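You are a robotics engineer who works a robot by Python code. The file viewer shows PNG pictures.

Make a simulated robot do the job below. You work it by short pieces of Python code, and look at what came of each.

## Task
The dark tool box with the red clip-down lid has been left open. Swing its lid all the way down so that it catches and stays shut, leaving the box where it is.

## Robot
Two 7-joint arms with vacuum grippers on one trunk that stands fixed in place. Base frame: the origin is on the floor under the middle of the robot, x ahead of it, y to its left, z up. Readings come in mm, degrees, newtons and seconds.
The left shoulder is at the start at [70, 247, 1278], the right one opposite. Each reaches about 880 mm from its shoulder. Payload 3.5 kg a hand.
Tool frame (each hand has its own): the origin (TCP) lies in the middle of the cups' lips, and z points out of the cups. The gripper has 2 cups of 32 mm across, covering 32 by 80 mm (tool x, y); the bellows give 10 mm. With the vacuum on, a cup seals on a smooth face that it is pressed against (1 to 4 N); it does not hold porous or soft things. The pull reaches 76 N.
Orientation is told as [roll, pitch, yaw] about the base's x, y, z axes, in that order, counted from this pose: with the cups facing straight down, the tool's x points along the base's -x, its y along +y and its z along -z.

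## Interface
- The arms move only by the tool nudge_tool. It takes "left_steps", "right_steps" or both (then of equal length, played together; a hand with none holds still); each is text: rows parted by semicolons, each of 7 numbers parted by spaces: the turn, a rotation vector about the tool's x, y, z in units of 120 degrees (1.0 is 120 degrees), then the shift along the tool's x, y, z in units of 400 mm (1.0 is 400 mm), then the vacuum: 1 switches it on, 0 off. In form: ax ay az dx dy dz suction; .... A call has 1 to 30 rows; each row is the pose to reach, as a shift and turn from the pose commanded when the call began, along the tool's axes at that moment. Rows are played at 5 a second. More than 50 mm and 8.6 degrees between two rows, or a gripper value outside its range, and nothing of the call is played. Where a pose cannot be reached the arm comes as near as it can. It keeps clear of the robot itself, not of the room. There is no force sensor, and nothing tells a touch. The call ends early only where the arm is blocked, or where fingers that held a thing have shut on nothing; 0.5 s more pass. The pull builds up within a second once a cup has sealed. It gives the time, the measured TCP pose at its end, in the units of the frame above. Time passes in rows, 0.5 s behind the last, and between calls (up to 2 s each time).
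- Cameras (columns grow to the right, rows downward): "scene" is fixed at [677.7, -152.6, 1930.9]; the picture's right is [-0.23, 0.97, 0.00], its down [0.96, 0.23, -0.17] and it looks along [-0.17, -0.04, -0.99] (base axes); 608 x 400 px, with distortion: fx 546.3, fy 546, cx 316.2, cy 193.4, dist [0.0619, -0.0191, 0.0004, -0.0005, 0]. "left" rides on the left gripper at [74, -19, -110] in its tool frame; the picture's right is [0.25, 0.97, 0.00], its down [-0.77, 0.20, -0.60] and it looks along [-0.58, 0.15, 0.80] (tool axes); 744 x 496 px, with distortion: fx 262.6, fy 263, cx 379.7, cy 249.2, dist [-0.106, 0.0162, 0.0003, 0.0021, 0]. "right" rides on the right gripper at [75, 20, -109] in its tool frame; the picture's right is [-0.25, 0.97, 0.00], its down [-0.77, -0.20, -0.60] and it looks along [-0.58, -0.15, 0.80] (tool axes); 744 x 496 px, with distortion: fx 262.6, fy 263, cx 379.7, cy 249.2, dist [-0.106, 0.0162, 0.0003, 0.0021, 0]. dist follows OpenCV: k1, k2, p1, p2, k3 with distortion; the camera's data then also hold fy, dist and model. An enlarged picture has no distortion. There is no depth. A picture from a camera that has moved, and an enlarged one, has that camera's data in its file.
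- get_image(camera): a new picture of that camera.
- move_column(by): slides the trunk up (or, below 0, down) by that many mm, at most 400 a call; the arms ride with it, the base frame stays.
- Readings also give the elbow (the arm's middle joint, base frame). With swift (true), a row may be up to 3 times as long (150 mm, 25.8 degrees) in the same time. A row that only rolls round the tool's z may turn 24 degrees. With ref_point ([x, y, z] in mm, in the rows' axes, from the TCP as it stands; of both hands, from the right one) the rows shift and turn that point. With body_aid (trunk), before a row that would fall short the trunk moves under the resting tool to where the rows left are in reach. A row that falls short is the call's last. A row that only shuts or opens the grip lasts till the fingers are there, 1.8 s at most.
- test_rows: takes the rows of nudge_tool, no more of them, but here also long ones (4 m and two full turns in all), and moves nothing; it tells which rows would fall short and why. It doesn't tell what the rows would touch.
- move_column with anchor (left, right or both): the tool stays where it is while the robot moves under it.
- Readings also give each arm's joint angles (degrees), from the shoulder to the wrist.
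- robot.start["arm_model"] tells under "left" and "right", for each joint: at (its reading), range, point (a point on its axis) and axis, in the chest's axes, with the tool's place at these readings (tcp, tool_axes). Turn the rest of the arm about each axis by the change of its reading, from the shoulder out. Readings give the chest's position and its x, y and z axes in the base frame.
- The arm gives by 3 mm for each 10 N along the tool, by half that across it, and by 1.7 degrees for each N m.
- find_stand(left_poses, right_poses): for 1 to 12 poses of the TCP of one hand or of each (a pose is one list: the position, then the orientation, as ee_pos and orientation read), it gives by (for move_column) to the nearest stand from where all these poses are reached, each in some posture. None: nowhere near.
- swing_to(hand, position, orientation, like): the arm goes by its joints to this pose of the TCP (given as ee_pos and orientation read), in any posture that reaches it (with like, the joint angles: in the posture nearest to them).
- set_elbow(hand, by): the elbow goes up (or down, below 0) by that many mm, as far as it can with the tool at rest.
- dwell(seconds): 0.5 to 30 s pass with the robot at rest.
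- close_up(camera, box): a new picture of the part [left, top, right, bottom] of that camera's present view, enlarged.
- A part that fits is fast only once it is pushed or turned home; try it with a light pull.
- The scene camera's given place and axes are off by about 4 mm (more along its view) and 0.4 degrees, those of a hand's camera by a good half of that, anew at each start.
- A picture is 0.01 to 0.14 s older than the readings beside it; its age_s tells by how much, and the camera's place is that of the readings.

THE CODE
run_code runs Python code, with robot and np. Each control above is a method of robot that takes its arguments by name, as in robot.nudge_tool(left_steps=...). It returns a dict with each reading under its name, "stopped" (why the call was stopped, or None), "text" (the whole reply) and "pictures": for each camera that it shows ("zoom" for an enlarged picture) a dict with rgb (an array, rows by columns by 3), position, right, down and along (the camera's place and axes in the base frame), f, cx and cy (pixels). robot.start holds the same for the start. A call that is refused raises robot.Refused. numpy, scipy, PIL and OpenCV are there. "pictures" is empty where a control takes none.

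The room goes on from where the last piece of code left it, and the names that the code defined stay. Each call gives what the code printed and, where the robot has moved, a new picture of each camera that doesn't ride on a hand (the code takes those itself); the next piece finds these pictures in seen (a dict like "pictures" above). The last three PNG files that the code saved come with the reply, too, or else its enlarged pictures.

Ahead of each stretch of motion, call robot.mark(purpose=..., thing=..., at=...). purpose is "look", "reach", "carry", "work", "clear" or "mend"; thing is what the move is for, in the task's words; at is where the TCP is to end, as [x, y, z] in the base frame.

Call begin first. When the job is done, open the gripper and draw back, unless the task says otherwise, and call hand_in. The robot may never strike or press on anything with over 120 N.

Request:
begin()

```text
The code runs in /workdir/runs/start0.
t: 0.0
left_ee_pos: [457.5, 33.0, 1335.2]
left_orientation: [0.0, 0.1, 0.0]
left_joint angles: [154.8, 2.7, 54.4, 92.0, 56.7, -63.6, -2.5]
left_elbow: [237.5, 239.0, 1592.5]
right_ee_pos: [436.7, -463.9, 1255.6]
right_orientation: [0.0, -0.1, 0.1]
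right_joint angles: [150.5, -5.6, -56.0, 105.5, -46.8, -51.3, -11.6]
right_elbow: [260.3, -234.6, 1577.0]
trunk travel left (down, up): [-774.0, 66.0]
chest position: [0.7, -0.9, 1276.9]
chest axes: [[1.0, 0.0, -0.0001], [0.0, 1.0, 0.0001], [0.0001, -0.0001, 1.0]]
at 0 s; pictures: scene
```

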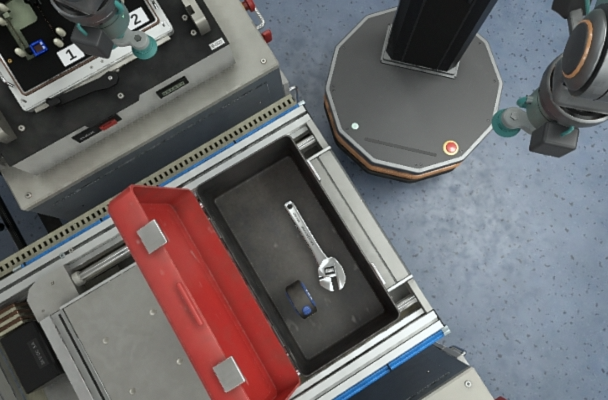

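```python
import numpy as np, json
from PIL import Image
print(robot.start.keys())
for k,v in robot.start.items():
    if k not in('pictures',): print(k, v)
P={}
for c in ['scene','left','right']:
    r=robot.get_image(camera=c)
    p=r['pictures'][c]; P[c]=p
    print(c,{k:v for k,v in p.items() if k!='rgb'})
    Image.fromarray(p['rgb']).resize((p['rgb'].shape[1]*2,p['rgb'].shape[0]*2),Image.LANCZOS).save(f'{c}0.png')
```

```text
dict_keys(['stopped', 'text', 't', 'left_ee_pos', 'left_orientation', 'left_joint angles', 'left_elbow', 'right_ee_pos', 'right_orientation', 'right_joint angles', 'right_elbow', 'trunk travel left (down, up)', 'chest position', 'chest axes', 'pictures', 'arm_model'])
stopped None
text t: 0.0
left_ee_pos: [457.5, 33.0, 1335.2]
left_orientation: [0.0, 0.1, 0.0]
left_joint angles: [154.8, 2.7, 54.4, 92.0, 56.7, -63.6, -2.5]
left_elbow: [237.5, 239.0, 1592.5]
right_ee_pos: [436.7, -463.9, 1255.6]
right_orientation: [0.0, -0.1, 0.1]
right_joint angles: [150.5, -5.6, -56.0, 105.5, -46.8, -51.3, -11.6]
right_elbow: [260.3, -234.6, 1577.0]
trunk travel left (down, up): [-774.0, 66.0]
chest position: [0.7, -0.9, 1276.9]
chest axes: [[1.0, 0.0, -0.0001], [0.0, 1.0, 0.0001], [0.0001, -0.0001, 1.0]]
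t 0.0
left_ee_pos [457.5, 33.0, 1335.2]
left_orientation [0.0, 0.1, 0.0]
left_joint angles [154.8, 2.7, 54.4, 92.0, 56.7, -63.6, -2.5]
left_elbow [237.5, 239.0, 1592.5]
right_ee_pos [436.7, -463.9, 1255.6]
right_orientation [0.0, -0.1, 0.1]
right_joint angles [150.5, -5.6, -56.0, 105.5, -46.8, -51.3, -11.6]
right_elbow [260.3, -234.6, 1577.0]
trunk travel left (down, up) [-774.0, 66.0]
chest position [0.7, -0.9, 1276.9]
chest axes [[1.0, 0.0, -0.0001], [0.0, 1.0, 0.0001], [0.0001, -0.0001, 1.0]]
arm_model {'left': {'at': [154.8, 2.7, 54.4, 91.97, 56.67, -63.64, -2.48], 'range': [[-66.0, 170.0], [-23.0, 147.0], [-147.0, 147.0], [2.0, 144.0], [-84.0, 84.0], [-115.0, 115.0], [-172.0, 172.0]], 'point': [[69.8, 174.4, 0.1], [69.8, 246.9, 0.1], [115.4, 251.9, 96.9], [238.6, 238.5, 316.3], [387.6, 30.8, 281.7], [457.2, 33.8, 247.2], [457.2, 33.8, 192.2]], 'axis': [[0.0, -1.0, 0.0001], [-0.9048, 0.0001, 0.4257], [-0.4253, -0.0472, -0.9038], [0.7241, 0.5814, -0.371], [0.4437, 0.0192, 0.896], [0.0434, -0.9991, 0.0], [0.0001, 0.0, 1.0]], 'slides': [False, False, False, False, False, False, False], 'tcp': [457.2, 33.8, 57.2], 'tool_axes': [[-1.0, -0.0001, 0.0001], [-0.0001, 1.0, 0.0], [-0.0001, 0.0, -1.0]]}, 'right': {'at': [150.5, -5.63, -56.03, 105.5, -46.8, -51.27, -11.61], 'range': [[-66.0, 170.0], [-23.0, 147.0], [-147.0, 147.0], [2.0, 144.0], [-84.0, 84.0], [-115.0, 115.0], [-172.0, 172.0]], 'point': [[69.8, -174.0, 0.1], [69.8, -246.6, 0.1], [122.3, -236.0, 92.9], [261.2, -237.1, 303.2], [376.7, -451.4, 217.8], [436.0, -463.6, 169.2], [436.0, -463.6, 114.2]], 'axis': [[0.0, -1.0, 0.0001], [0.8704, -0.0001, -0.4924], [0.49, 0.0982, 0.8662], [0.6948, 0.5561, -0.4561], [-0.6128, 0.1258, -0.7801], [-0.2012, -0.9795, 0.0001], [0.0001, -0.0001, -1.0]], 'slides': [False, False, False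, False, False, False, False], 'tcp': [436.1, -463.6, -20.8], 'tool_axes': [[-1.0, 0.0, -0.0001], [0.0, 1.0, -0.0001], [0.0001, -0.0001, -1.0]]}}
scene {'position': array([ 677.7, -152.6, 1930.9]), 'right': array([-0.2326,  0.9726,  0.    ]), 'down': array([ 0.9582,  0.2292, -0.1712]), 'along': array([-0.1665, -0.0398, -0.9852]), 'f': 546.3, 'cx': 316.2, 'cy': 193.4, 'fy': 546.0, 'dist': array([ 0.0619, -0.0191,  0.0004, -0.0005,  0.    ]), 'model': 'radial', 'age_s': 0.104}
left {'position': array([ 382.6,   13.3, 1444.9]), 'right': array([-0.2531,  0.9675,  0.001 ]), 'down': array([0.7708, 0.201 , 0.6046]), 'along': array([ 0.5846,  0.1537, -0.7965]), 'f': 262.6, 'cx': 379.7, 'cy': 249.2, 'fy': 263.0, 'dist': array([-0.106 ,  0.0162,  0.0003,  0.0021,  0.    ]), 'model': 'radial', 'age_s': 0.033}
right {'position': array([ 361.9, -444.5, 1366.4]), 'right': array([0.2536, 0.9673, 0.0014]), 'down': array([ 0.7705, -0.2029,  0.6043]), 'along': array([ 0.5849, -0.1521, -0.7967]), 'f': 262.6, 'cx': 379.7, 'cy': 249.2, 'fy': 263.0, 'dist': array([-0.106 ,  0.0162,  0.0003,  0.0021,  0.    ]), 'model': 'radial', 'age_s': 0.046}
at 0 s; pictures: scene0.png, left0.png, right0.png
```

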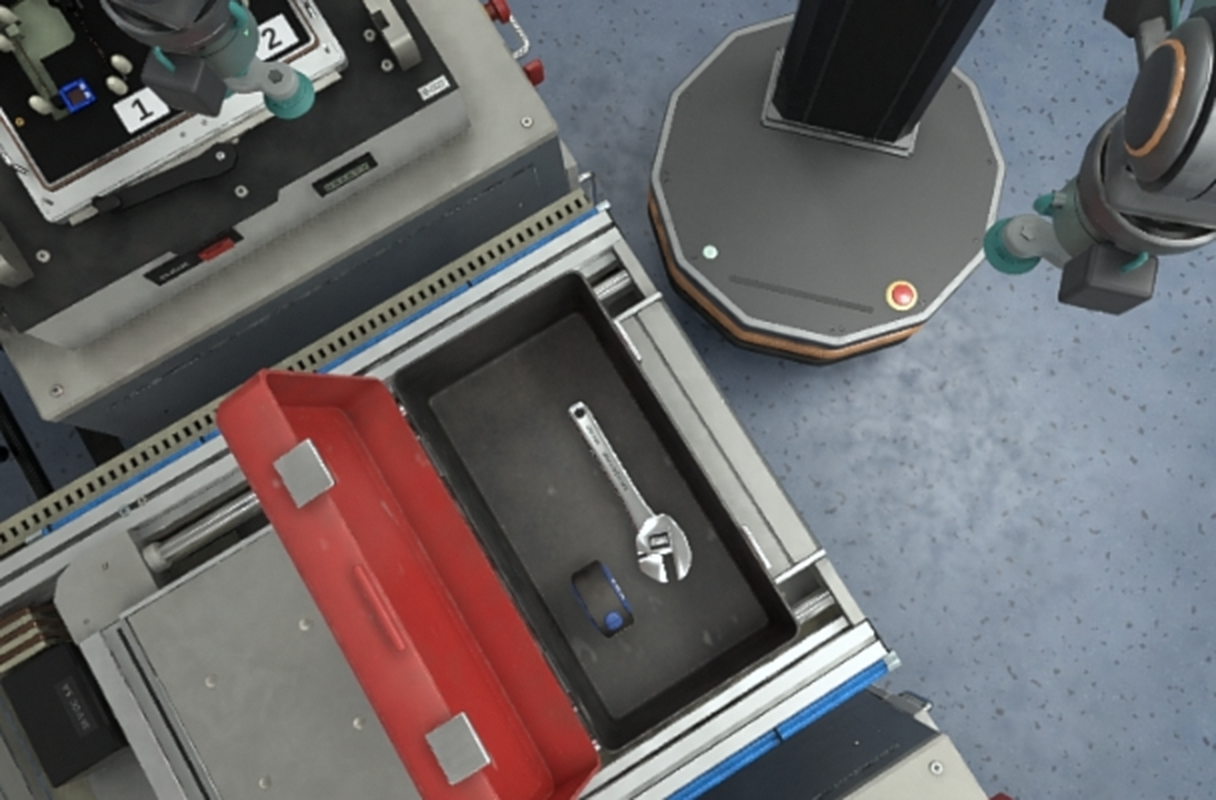

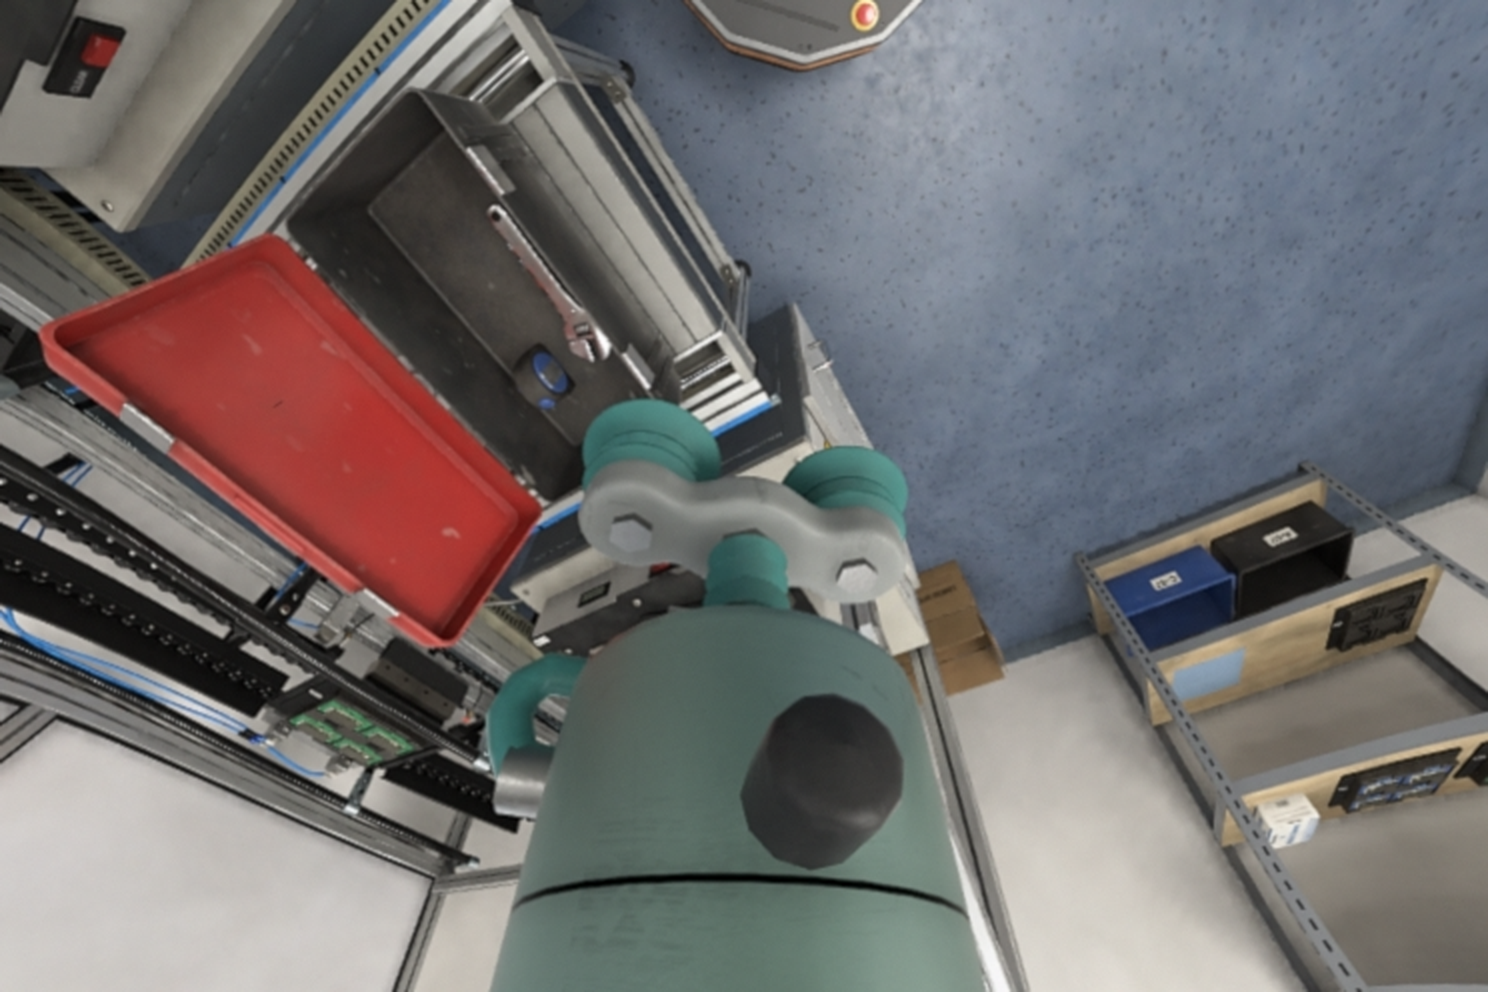

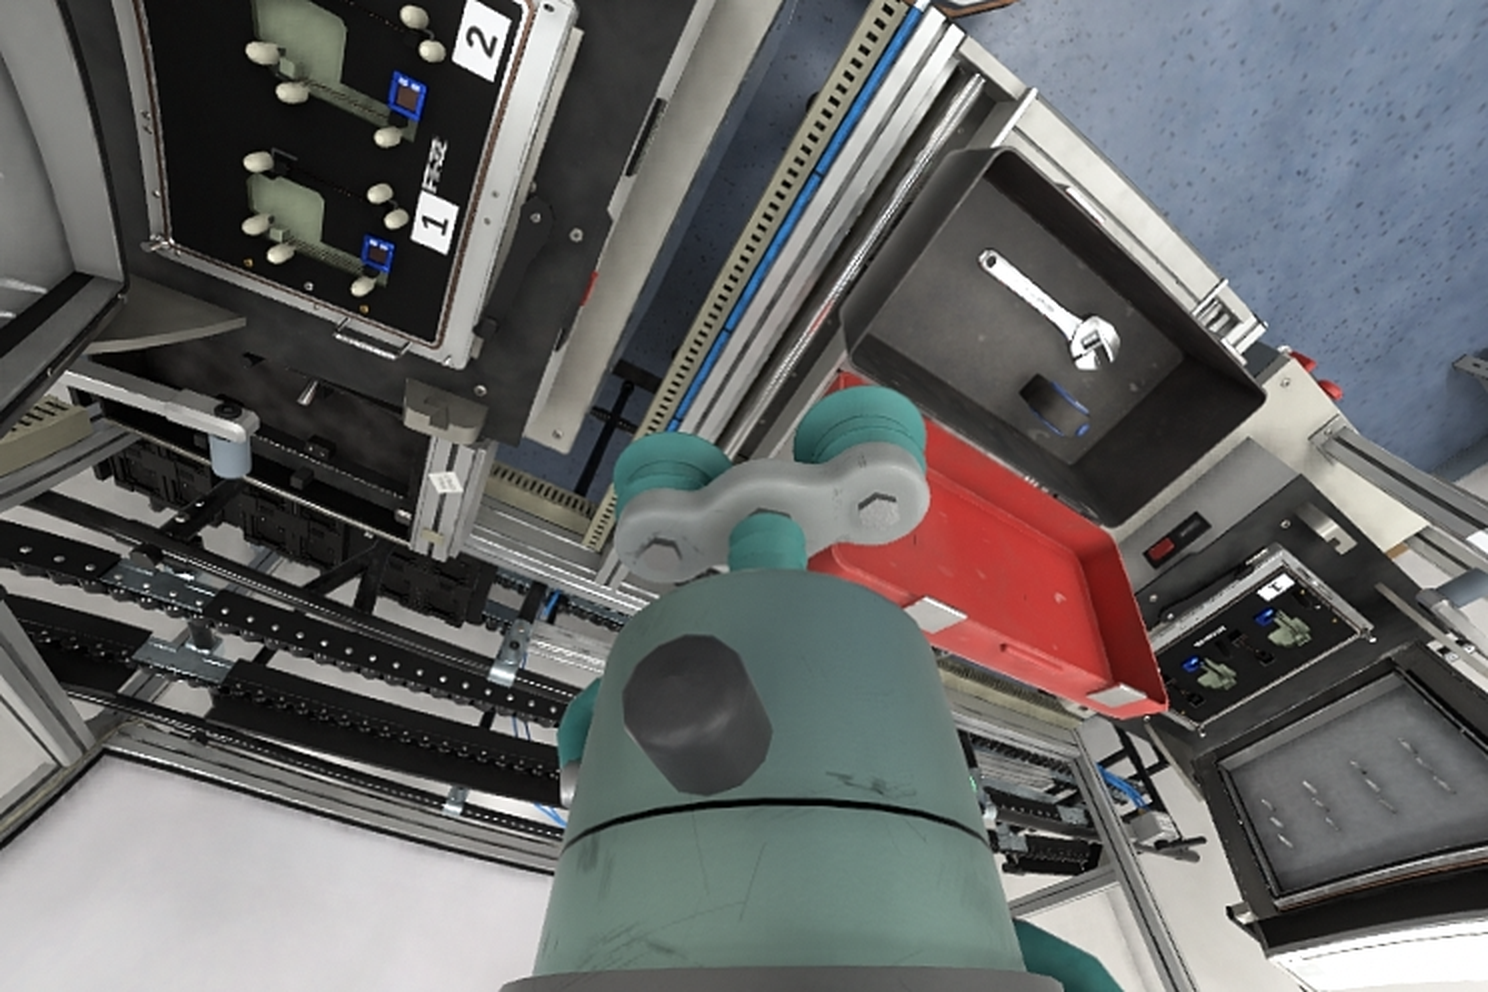

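```python
import cv2
def ray(p,u,v):
    f=p['f']; fy=p.get('fy',f) or f
    d=p.get('dist',None)
    if d is not None:
        K=np.array([[f,0,p['cx']],[0,fy,p['cy']],[0,0,1.]])
        x,y=cv2.undistortPointsIter(np.array([[[u,v]]],float),K,np.array(d,float),None,None,(3,100,1e-9))[0,0]
    else:
        x,y=(u-p['cx'])/f,(v-p['cy'])/fy
    r=np.array(p['right'])*x+np.array(p['down'])*y+np.array(p['along'])
    return np.array(p['position'],float), r/np.linalg.norm(r)
def proj(p,X):
    X=np.atleast_2d(X).astype(float)-p['position']
    c=np.stack([X@p['right'],X@p['down'],X@p['along']],1)
    f=p['f']; fy=p.get('fy',f) or f
    K=np.array([[f,0,p['cx']],[0,fy,p['cy']],[0,0,1.]])
    d=p.get('dist',None); d=np.zeros(5) if d is None else np.array(d,float)
    return cv2.projectPoints(c,np.zeros(3),np.zeros(3),K,d)[0][:,0]
def tri(obs):
    A=np.zeros((3,3));b=np.zeros(3);R=[]
    for p,u,v in obs:
        o,d=ray(p,u,v);M=np.eye(3)-np.outer(d,d);A+=M;b+=M@o;R.append((o,M))
    X=np.linalg.solve(A,b)
    return X.round(1),[round(float(np.linalg.norm(M@(X-o))),1) for o,M in R]
Z={}
def zoom(name,cam,box):
    r=robot.close_up(camera=cam,box=box); p=r['pictures']['zoom']; Z[name]=p
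    Image.fromarray(p['rgb']).save(name+'.png')
    print(name,p['rgb'].shape,{k:v for k,v in p.items() if k!='rgb'})
    return p
zoom('s1','scene',[90,110,450,400]);
zoom('l1','left',[0,20,380,340]);
zoom('r1','right',[390,40,680,380]);
```

```text
s1 (397, 608, 3) {'position': array([ 677.7, -152.6, 1930.9]), 'right': array([-0.2326,  0.9726,  0.    ]), 'down': array([ 0.9582,  0.2292, -0.1712]), 'along': array([-0.1665, -0.0398, -0.9852]), 'f': 752.5, 'cx': 366.2, 'cy': 114.6, 'age_s': 0.104}
l1 (500, 744, 3) {'position': array([ 382.6,   13.3, 1444.9]), 'right': array([-0.2531,  0.9675,  0.001 ]), 'down': array([0.7708, 0.201 , 0.6046]), 'along': array([ 0.5846,  0.1537, -0.7965]), 'f': 340.3, 'cx': 607.1, 'cy': 357.1, 'age_s': 0.033}
r1 (500, 744, 3) {'position': array([ 361.9, -444.5, 1366.4]), 'right': array([0.2536, 0.9673, 0.0014]), 'down': array([ 0.7705, -0.2029,  0.6043]), 'along': array([ 0.5849, -0.1521, -0.7967]), 'f': 326.1, 'cx': 162.1, 'cy': 310.5, 'age_s': 0.046}
at 0 s; pictures: s1.png, l1.png, r1.png
```

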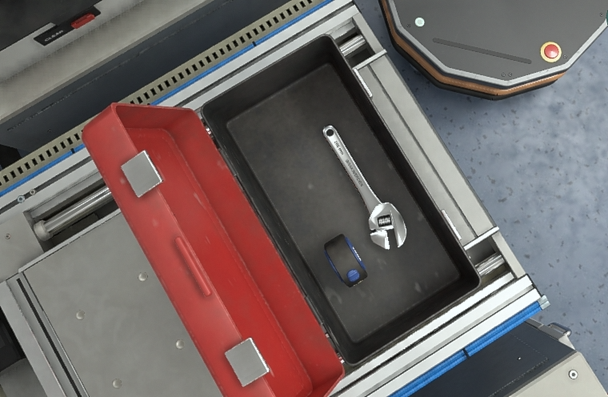

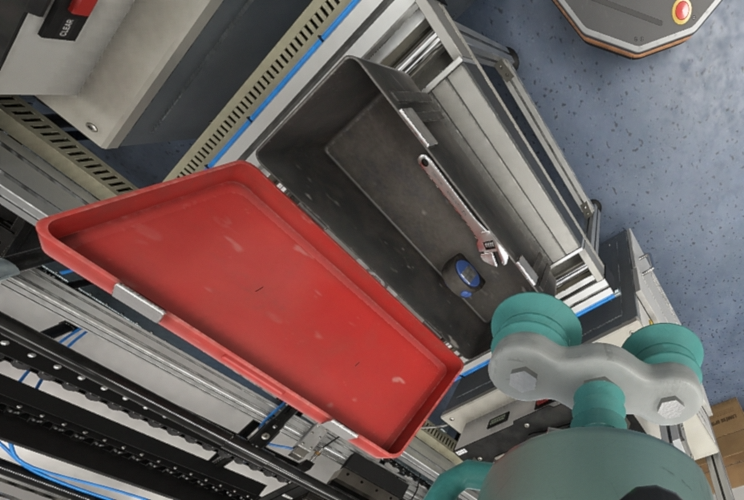

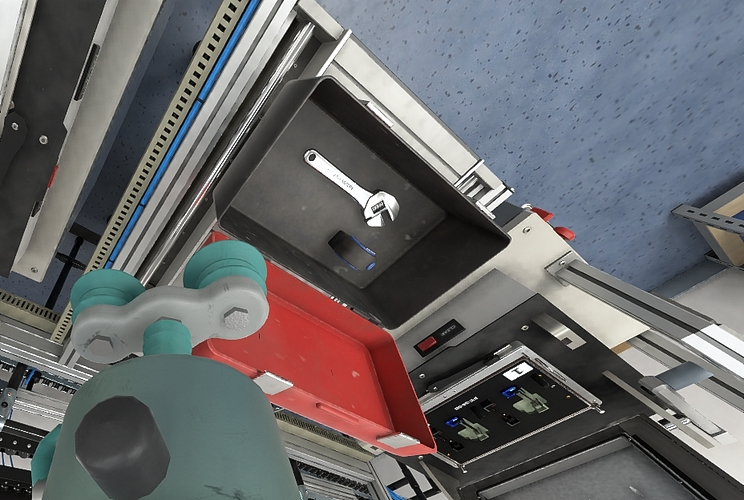

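```python
def zoom(name,cam,box,s=2):
    r=robot.close_up(camera=cam,box=box); p=r['pictures']['zoom']; Z[name]=p
    im=Image.fromarray(p['rgb']); im=im.resize((im.width*s,im.height*s),Image.LANCZOS); im.save(name+'.png')
    print(name,p['rgb'].shape,{k:v for k,v in p.items() if k in('f','cx','cy')})
    return p
zoom('s2','scene',[95,120,345,285]);
zoom('s3','scene',[180,240,425,400]);
zoom('l2','left',[10,90,290,335]);
```

```text
s2 (397, 608, 3) {'f': 1315.0, 'cx': 532.8, 'cy': 176.5}
s3 (397, 608, 3) {'f': 1361.0, 'cx': 337.7, 'cy': -114.7}
l2 (500, 744, 3) {'f': 440.2, 'cx': 785.2, 'cy': 325.5}
at 0 s; pictures: s2.png, s3.png, l2.png
```

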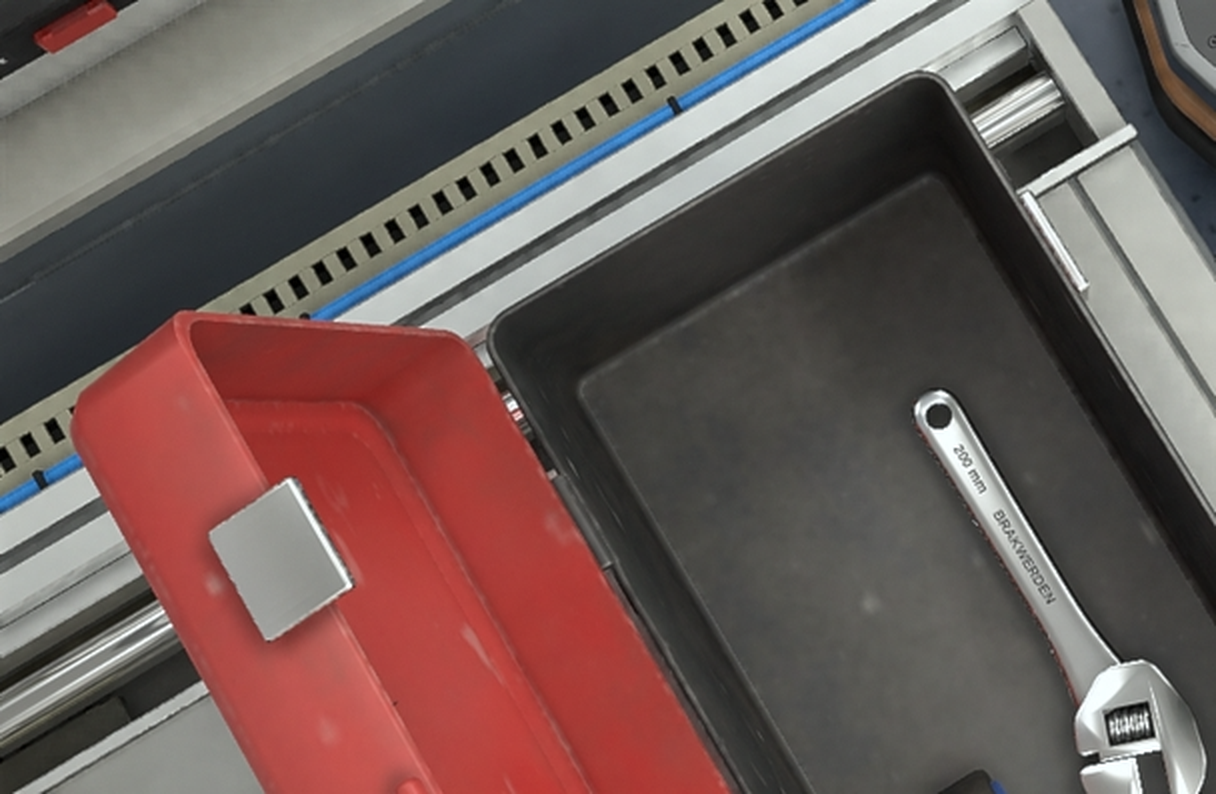

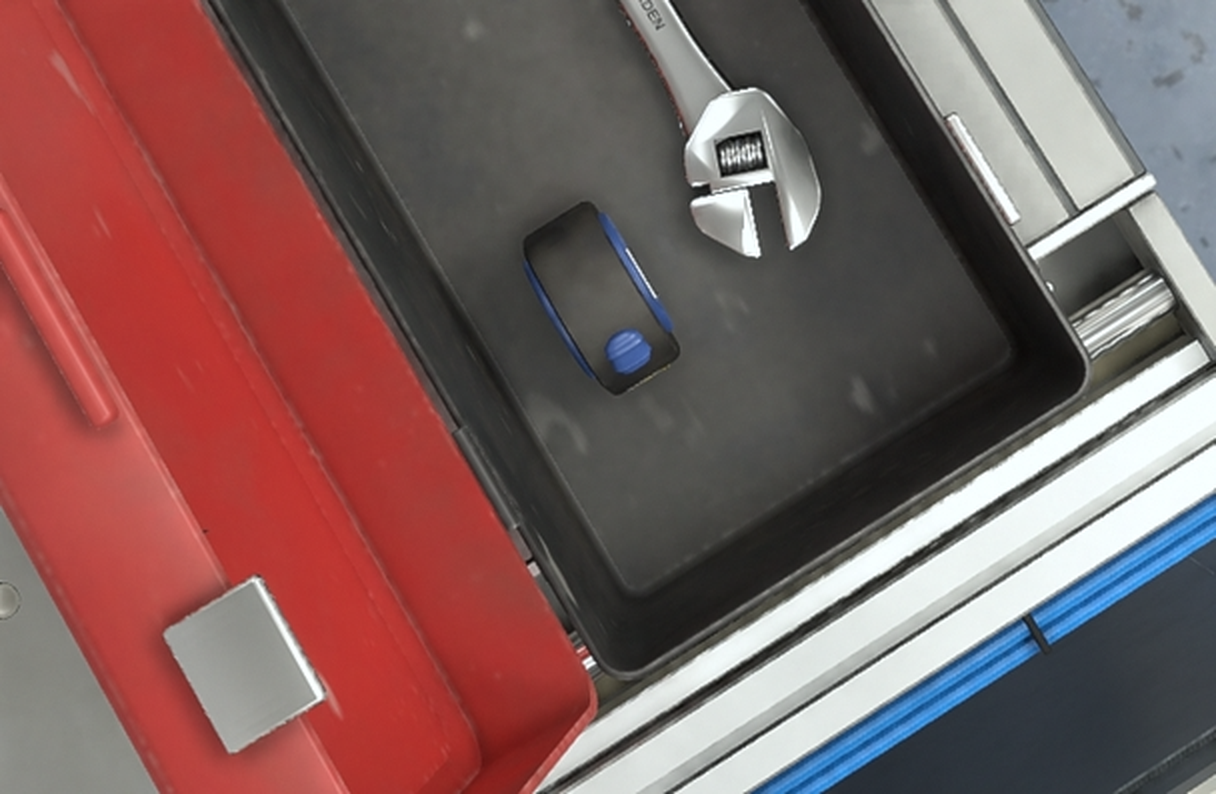

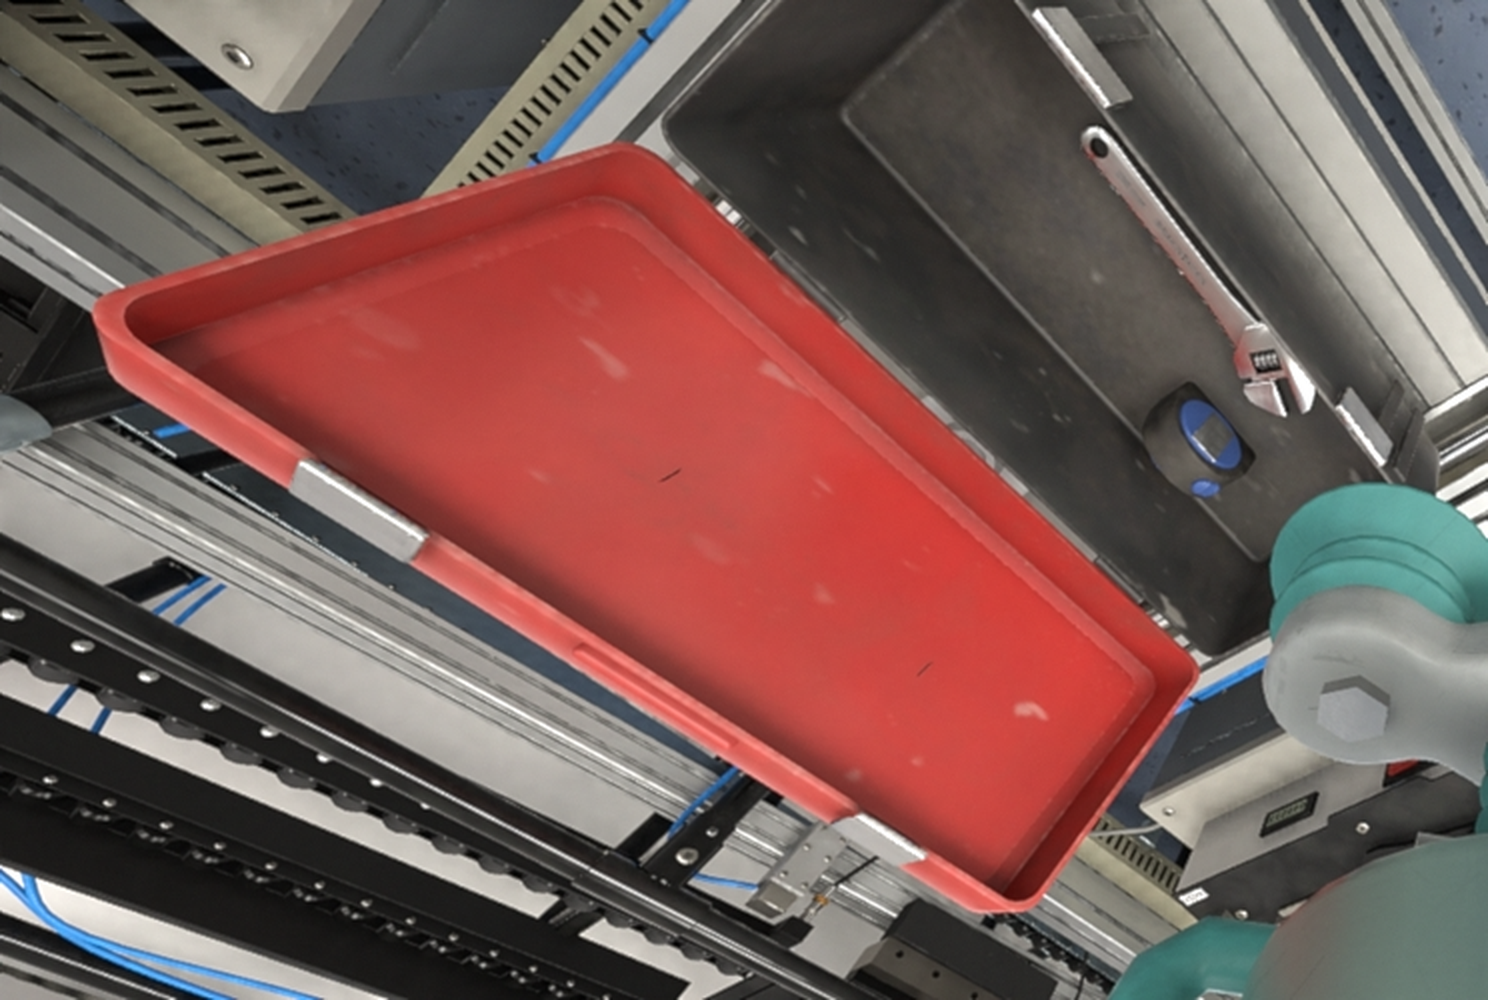

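```python
zoom('r2','right',[410,60,650,270]);
zoom('r3','right',[430,235,620,370]);
zoom('l3','left',[125,30,365,260]);
```

```text
r2 (500, 744, 3) {'f': 535.5, 'cx': 18.6, 'cy': 453.0}
r3 (500, 744, 3) {'f': 873.9, 'cx': -158.1, 'cy': 51.6}
l3 (500, 744, 3) {'f': 478.5, 'cx': 664.9, 'cy': 478.3}
at 0 s; pictures: r2.png, r3.png, l3.png
```

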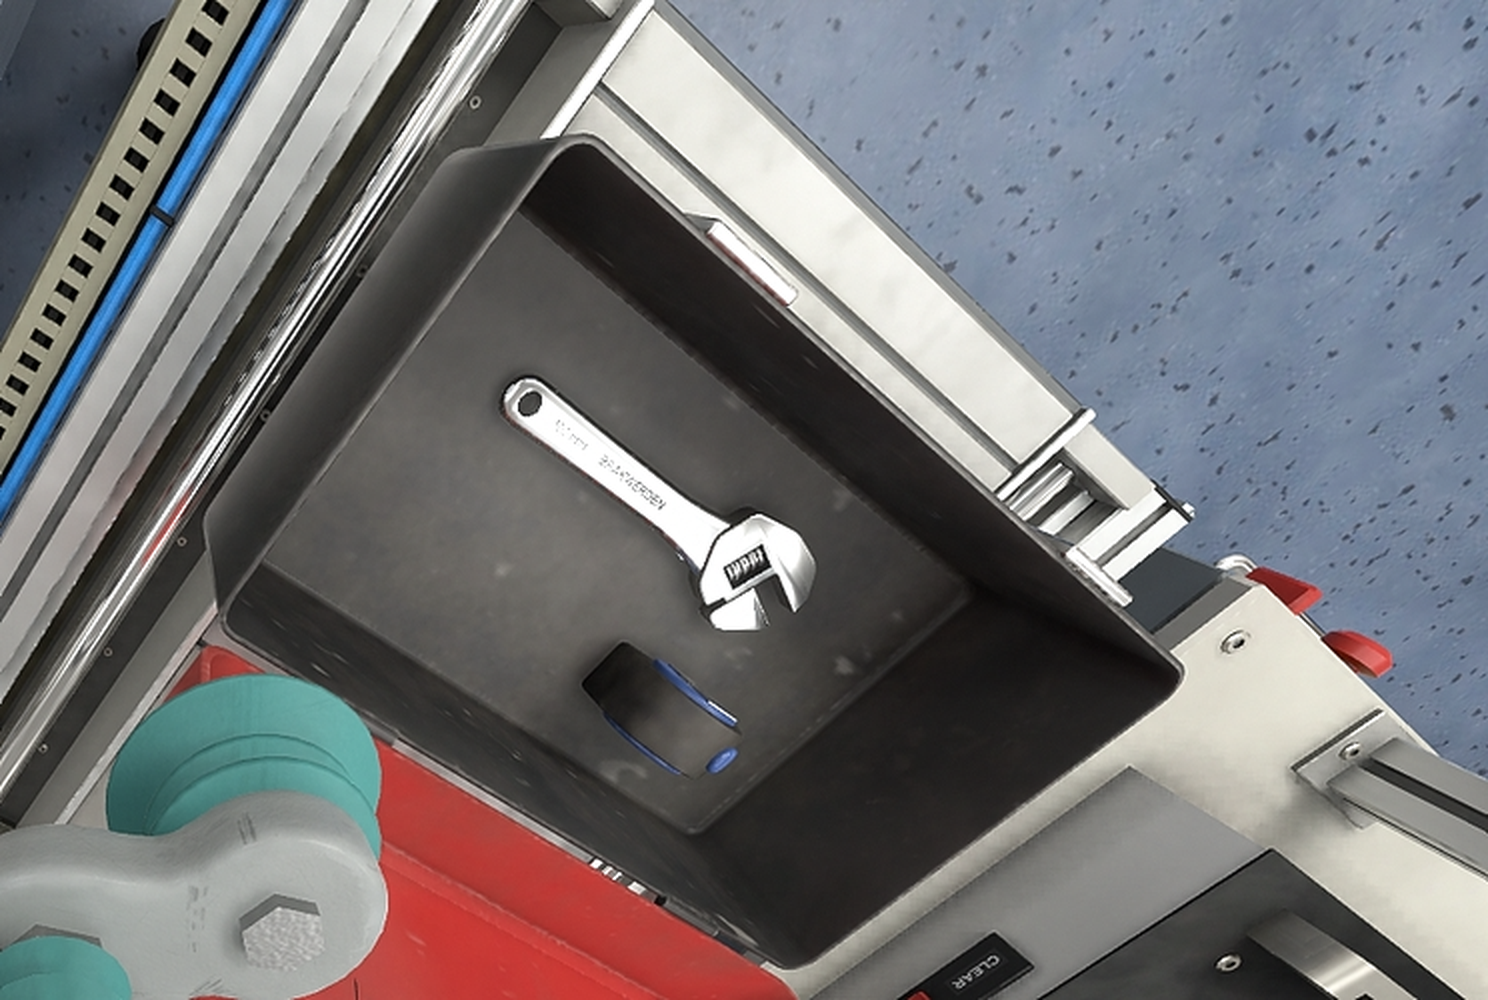

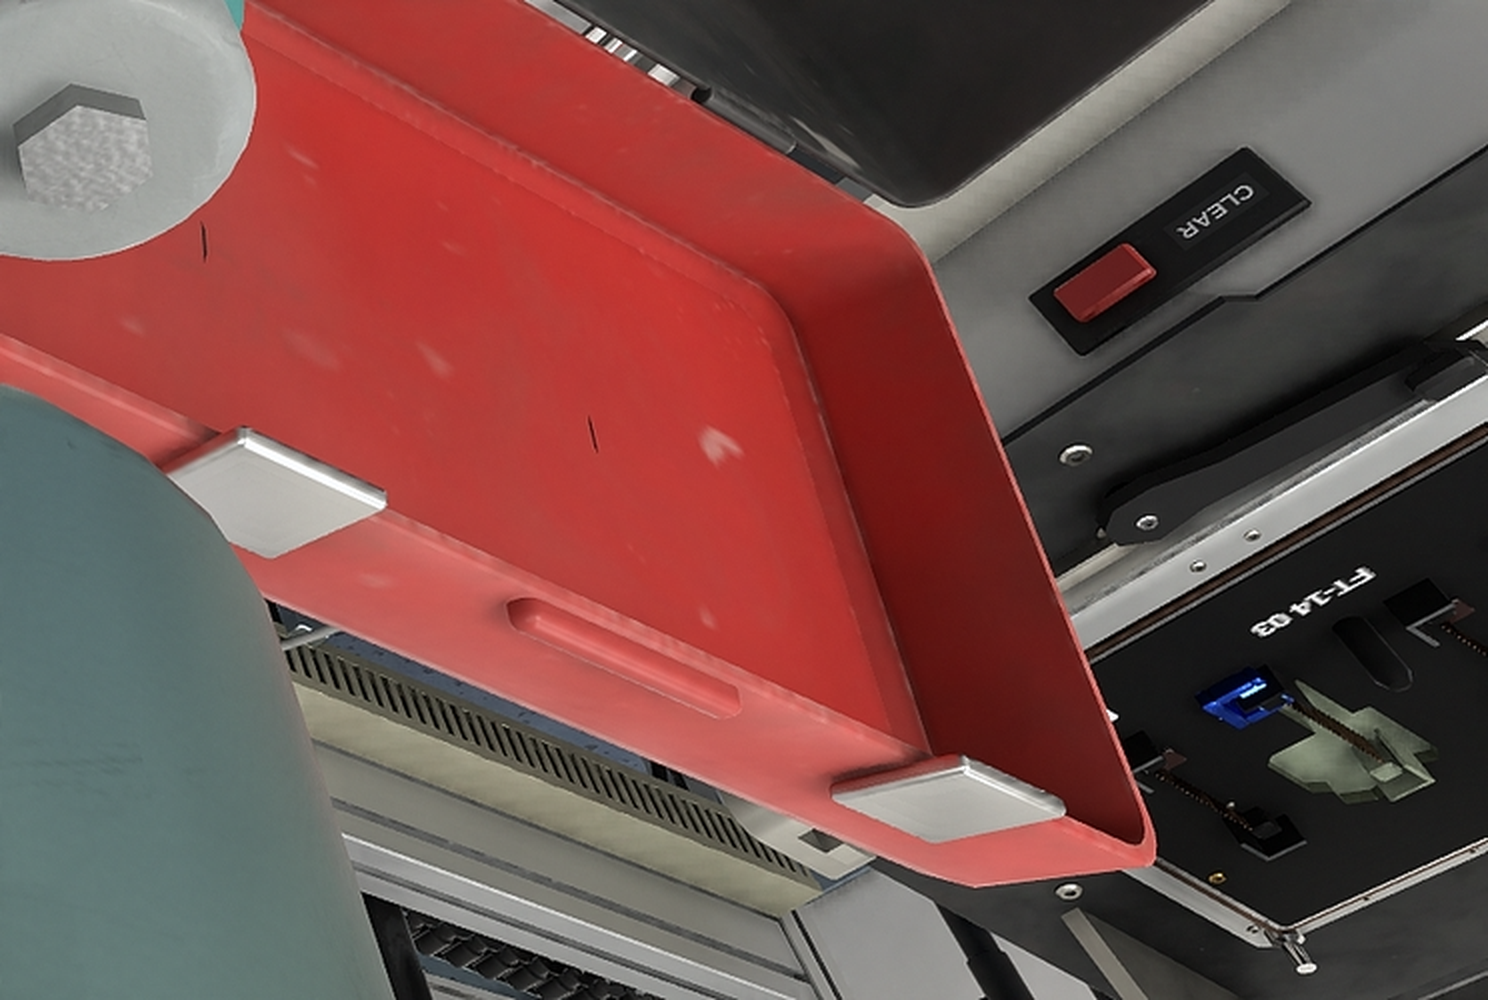

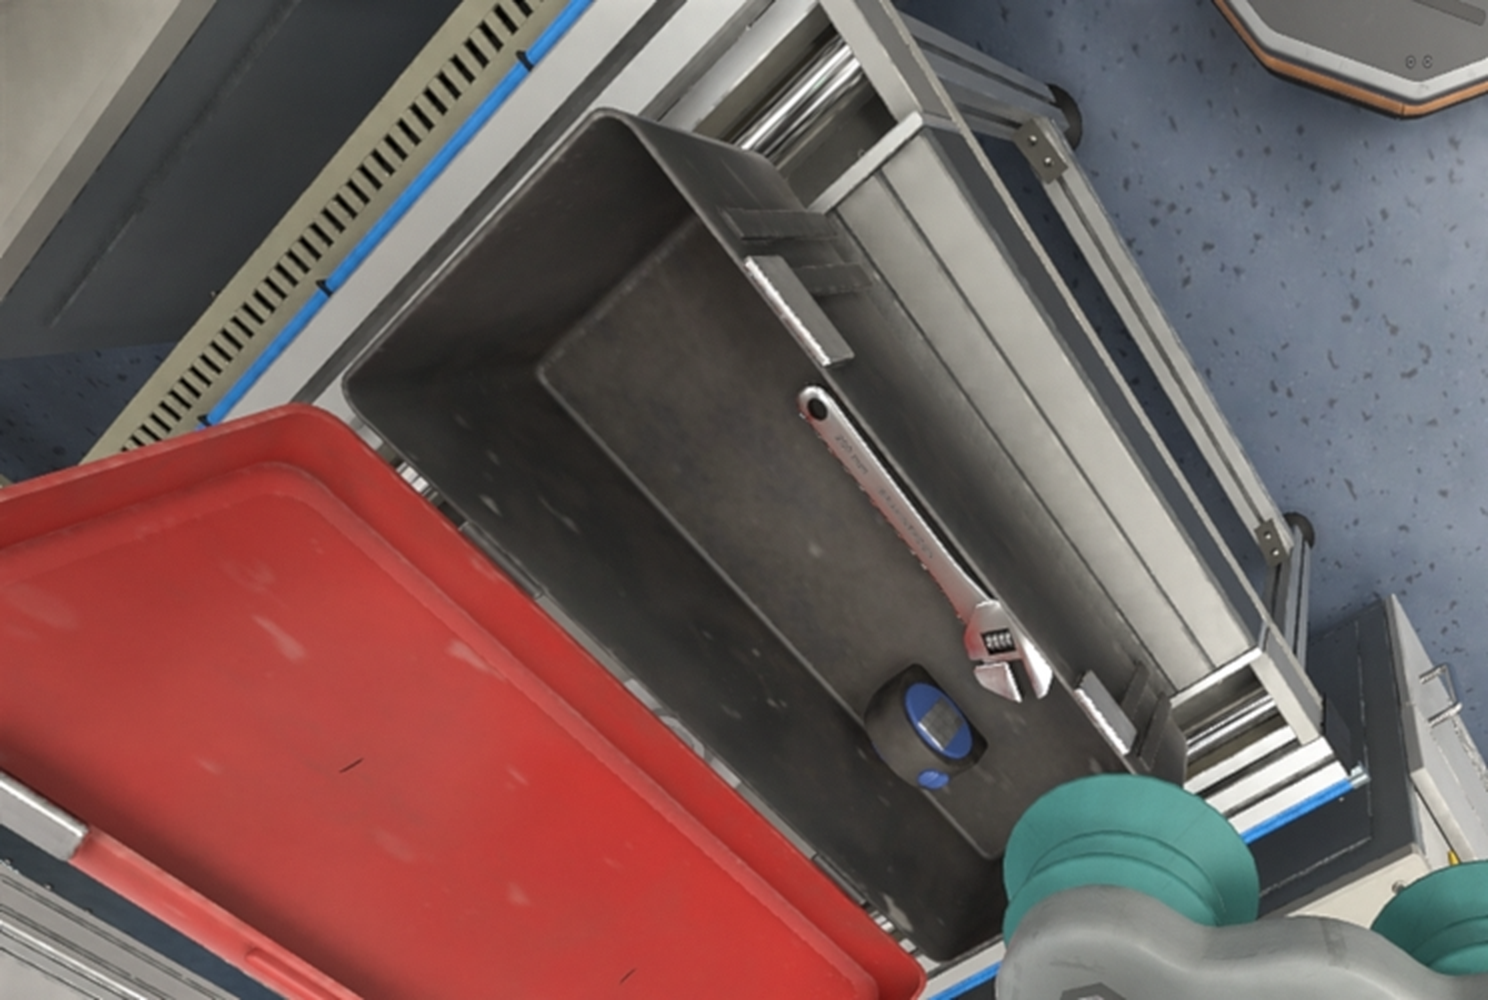

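```python
def T(*o): return tri([(Z[n],u/2-.25,v/2-.25) for n,u,v in o])
pts={
'rimFA':[('s2',930,75),('l3',607,110),('r2',578,137)],
'rimBA':[('s2',490,330),('l3',343,382),('r2',220,622)],
'rimFB':[('s3',1087,378),('r2',1183,678)],
'rimBB':[('s3',617,678),('r2',790,968),('l3',940,962)],
'hole':[('s2',938,415),('l3',817,409),('r2',529,404)],
'cA1':[('s2',293,479),('r3',243,430),('l2',308,461)],
'cA2':[('s2',353,583),('r3',386,495),('l2',427,535)],
'cA3':[('s2',209,533),('l2',291,490)],
'cA4':[('s2',271,640),('r3',272,558),('l2',410,560)],
'cB1':[('s3',258,577),('r3',964,757),('l2',862,814)],
'cB2':[('s3',326,695),('r3',1065,803),('l2',927,853)],
'cB3':[('s3',164,635),('r3',835,797),('l2',833,826)],
'cB4':[('s3',233,752),('r3',935,842),('l2',900,867)],
'lidFA':[('s2',183,313),('l2',115,303)],
'lidFB':[('r3',1152,855),('l2',1022,905)],
'lidBA':[('s2',460,335),('l2',630,143)],
'lidBB':[('s3',596,700),('l2',1198,670),('r3',910,232)],
'lidtopFA':[('s2',73,420),('l2',105,370)],
'keepA1':[('s2',1026,193),('r2',714,228),('l3',750,260)],
'keepA2':[('s2',1083,289),('r2',793,299),('l3',829,364)],
'keepB1':[('s3',952,117),('r2',1069,553),('l3',1077,695)],
'keepB2':[('s3',1015,221),('r2',1127,600),('l3',1124,755)],
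'hingeA1':[('s2',558,476),('l3',466,527)],
'hingeA2':[('s2',607,567),('l3',536,595)],
'hingeB1':[('s3',458,430),('l3',816,858),('r3',706,92)],
'hingeB2':[('s3',515,528),('l3',862,903),('r3',790,148)],
'floorBA':[('s2',580,385),('l3',540,370)],
'floorBB':[('s3',635,595),('l3',990,857),('r2',693,832)],
'mark1':[('l2',670,475),('r3',204,241)],
'mark2':[('l2',925,668),('r3',592,433)],
'spot':[('l2',1030,711),('r3',718,445)],
}
X={}
for k,o in pts.items():
    X[k],e=T(*o); print(k,X[k],e)
```

```text
rimFA [ 416.8 -273.5  936.7] [4.0, 1.8, 2.6]
rimBA [ 552.3 -412.9  932.4] [1.7, 0.8, 2.1]
rimFB [691.6   1.3 923.4] [2.8, 2.8]
rimBB [ 831.8 -141.7  925.3] [4.5, 3.2, 3.1]
hole [ 532.  -247.1  823.9] [4.1, 2.1, 3.0]
cA1 [ 636.1 -404.3 1138.7] [0.6, 2.8, 3.1]
cA2 [ 662.2 -377.9 1138.5] [0.7, 2.4, 2.7]
cA3 [ 657.7 -424.3 1136.6] [0.1, 0.1]
cA4 [ 684.4 -399.5 1131.9] [1.0, 1.9, 2.3]
cB1 [ 795.4 -247.5 1136.5] [2.0, 3.1, 3.6]
cB2 [ 821.4 -221.1 1136.3] [2.3, 2.5, 3.0]
cB3 [ 817.9 -269.9 1130. ] [1.8, 3.1, 3.6]
cB4 [ 844.5 -242.7 1130.4] [2.1, 2.9, 3.4]
lidFA [ 594.7 -453.7 1128.4] [1.5, 1.5]
lidFB [ 873.  -185.9 1125.9] [1.9, 1.9]
lidBA [ 559.  -416.8  950.4] [0.6, 0.6]
lidBB [ 838.1 -147.1  934.5] [4.0, 4.7, 3.8]
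lidtopFA [ 631.8 -482.2 1120.9] [1.7, 1.7]
keepA1 [ 454.4 -225.7  933.3] [4.4, 3.4, 1.2]
keepA2 [ 485.7 -195.3  931.7] [4.1, 2.8, 1.8]
keepB1 [613.8 -69.4 931.4] [5.7, 3.9, 3.7]
keepB2 [644.  -39.  930.1] [5.0, 3.4, 3.9]
hingeA1 [ 601.6 -368.1  942.4] [0.6, 0.6]
hingeA2 [ 629.7 -342.1  941.5] [0.5, 0.5]
hingeB1 [ 761.  -216.   931.3] [3.2, 3.7, 3.1]
hingeB2 [ 789.  -188.6  932.7] [3.8, 3.0, 2.8]
floorBA [ 552.6 -395.2  824.6] [0.5, 0.5]
floorBB [ 816.8 -140.6  812.1] [4.6, 2.6, 3.2]
mark1 [ 697.7 -389.4 1020.9] [2.4, 2.4]
mark2 [ 805.2 -284.9 1018.4] [2.3, 2.3]
spot [ 846.6 -237.4  998.5] [2.6, 2.6]
at 0 s; pictures: none, as the robot has not moved
```

```python
from scipy.optimize import least_squares
from scipy.spatial.transform import Rotation as Rot
camof=lambda n:{'s':0,'l':1,'r':2}[n[0]]
def adj(p,d):
    q=dict(p);R=Rot.from_rotvec(np.radians(d[3:])).as_matrix()
    q['position']=p['position']+d[:3]
    for k in('right','down','along'):q[k]=R@p[k]
    return q
names=list(pts)
soft={'rimFA','rimBA','rimFB','rimBB','lidFA','lidFB','lidBA','lidBB','lidtopFA','floorBA','floorBB'}
def res(x):
    D=x[:18].reshape(3,6);Y=dict(zip(names,x[18:].reshape(-1,3)));r=[]
    for k in names:
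        for n,u,v in pts[k]:
            q=adj(Z[n],D[camof(n)]);o,d=ray(q,u/2-.25,v/2-.25);e=(Y[k]-o);e=e-d*(e@d)
            r+=list(e/(2.5 if k in soft else 0.8))
    r+=list(D[0]/[3,3,5,.3,.3,.3]);r+=list(D[1]/[2,2,2,.25,.25,.25]);r+=list(D[2]/[2,2,2,.25,.25,.25])
    for g,s in[(['cA1','cA2','cB1','cB2'],.7),(['cA3','cA4','cB3','cB4'],1),(['keepA1','keepA2','keepB1','keepB2'],.7),(['rimFA','rimBA','rimFB','rimBB'],1),(['hingeA1','hingeA2','hingeB1','hingeB2'],1),(['mark1','mark2'],1)]:
        z=np.array([Y[k][2] for k in g]);r+=list((z-z.mean())/s)
    return np.array(r)
s=least_squares(res,np.r_[np.zeros(18),np.array([X[k] for k in names]).ravel()],loss='soft_l1')
D=s.x[:18].reshape(3,6);Y=dict(zip(names,s.x[18:].reshape(-1,3)))
print(D.round(2),np.sqrt(np.mean(s.fun**2)))
dd=(Y['cB1']+Y['cB2']+Y['cB3']+Y['cB4']-Y['cA1']-Y['cA2']-Y['cA3']-Y['cA4'])+(Y['keepB1']+Y['keepB2']-Y['keepA1']-Y['keepA2'])+(Y['hingeB1']+Y['hingeB2']-Y['hingeA1']-Y['hingeA2'])
U=np.r_[dd[:2],0];U/=np.linalg.norm(U);V=np.array([-U[1],U[0],0]);W=np.array([0,0,1.])
H=np.mean([Y[k] for k in['hingeA1','hingeA2','hingeB1','hingeB2']],0)
print(U,V,H)
for k in names: print(k,Y[k].round(1),np.round([(Y[k]-H)@U,(Y[k]-H)@V,(Y[k]-H)@W],1))
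zoom('s4','scene',[95,175,215,265]);
zoom('s5','scene',[130,240,260,345]);
```

```text
[[ 0.12  0.35 -5.36 -0.11 -0.3  -0.13]
 [ 0.11  0.56 -1.46  0.21 -0.03  0.1 ]
 [-0.17 -0.74  3.76  0.28 -0.03 -0.01]] 0.37033067376624806
[0.7114227  0.70276435 0.        ] [-0.70276435  0.7114227   0.        ] [ 699.27027437 -279.19717346  931.50882148]
rimFA [ 419.3 -271.9  928.7] [-194.   202.    -2.8]
rimBA [ 556.  -412.2  928.3] [-195.4    6.1   -3.2]
rimFB [6.946e+02 6.000e-01 9.284e+02] [193.3 202.3  -3.1]
rimBB [ 833.6 -140.2  928.1] [193.2   4.5  -3.4]
hole [ 535.3 -245.2  820.5] [ -92.8  139.4 -111. ]
cA1 [ 639.6 -403.5 1137. ] [-129.9  -46.5  205.5]
cA2 [ 665.6 -377.1 1137.1] [-92.7 -46.  205.6]
cA3 [ 661.2 -425.9 1130.8] [-130.1  -77.6  199.3]
cA4 [ 687.8 -398.8 1130.6] [-92.2 -77.  199.1]
cB1 [ 798.1 -246.4 1136.9] [ 93.4 -46.1 205.4]
cB2 [ 824.  -220.1 1137. ] [130.3 -45.6 205.5]
cB3 [ 820.6 -268.8 1130.4] [ 93.6 -77.9 198.9]
cB4 [ 847.2 -241.7 1130.9] [131.6 -77.3 199.3]
lidFA [ 597.9 -455.2 1122.6] [-195.8  -54.   191.1]
lidFB [ 874.4 -183.5 1127.1] [191.8 -55.  195.6]
lidBA [ 562.8 -419.5  940.9] [-195.7   -3.8    9.4]
lidBB [ 841.3 -145.5  934.5] [195.   -4.7   3. ]
lidtopFA [ 635.1 -483.7 1115.3] [-189.4 -100.4  183.8]
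keepA1 [ 457.2 -223.7  931. ] [-133.2  209.6   -0.5]
keepA2 [ 488.5 -193.2  930.7] [-89.5 209.3  -0.8]
keepB1 [616.8 -67.5 931.1] [ 90.1 208.5  -0.4]
keepB2 [646.7 -37.3 930.9] [132.5 209.   -0.6]
hingeA1 [ 606.  -371.   931.7] [-130.8    0.2    0.2]
hingeA2 [ 634.3 -344.5  931.5] [-92.1  -0.8   0. ]
hingeB1 [ 764.2 -214.3  931. ] [91.8  0.5 -0.5]
hingeB2 [ 792.5 -187.   931.8] [1.311e+02 1.000e-01 3.000e-01]
floorBA [ 556.8 -398.6  811.4] [-185.3   15.2 -120.1]
floorBB [ 820.5 -138.7  811.2] [ 185.    14.8 -120.3]
mark1 [ 700.8 -387.5 1018.9] [-75.  -78.1  87.4]
mark2 [ 807.3 -282.2 1018.5] [ 74.7 -78.   87. ]
spot [ 848.5 -234.4  998.9] [137.6 -73.   67.4]
s4 (397, 608, 3) {'f': 2416.1, 'cx': 1011.0, 'cy': 81.0}
s5 (397, 608, 3) {'f': 2073.1, 'cx': 760.5, 'cy': -175.7}
at 0 s; pictures: s4.png, s5.png
```

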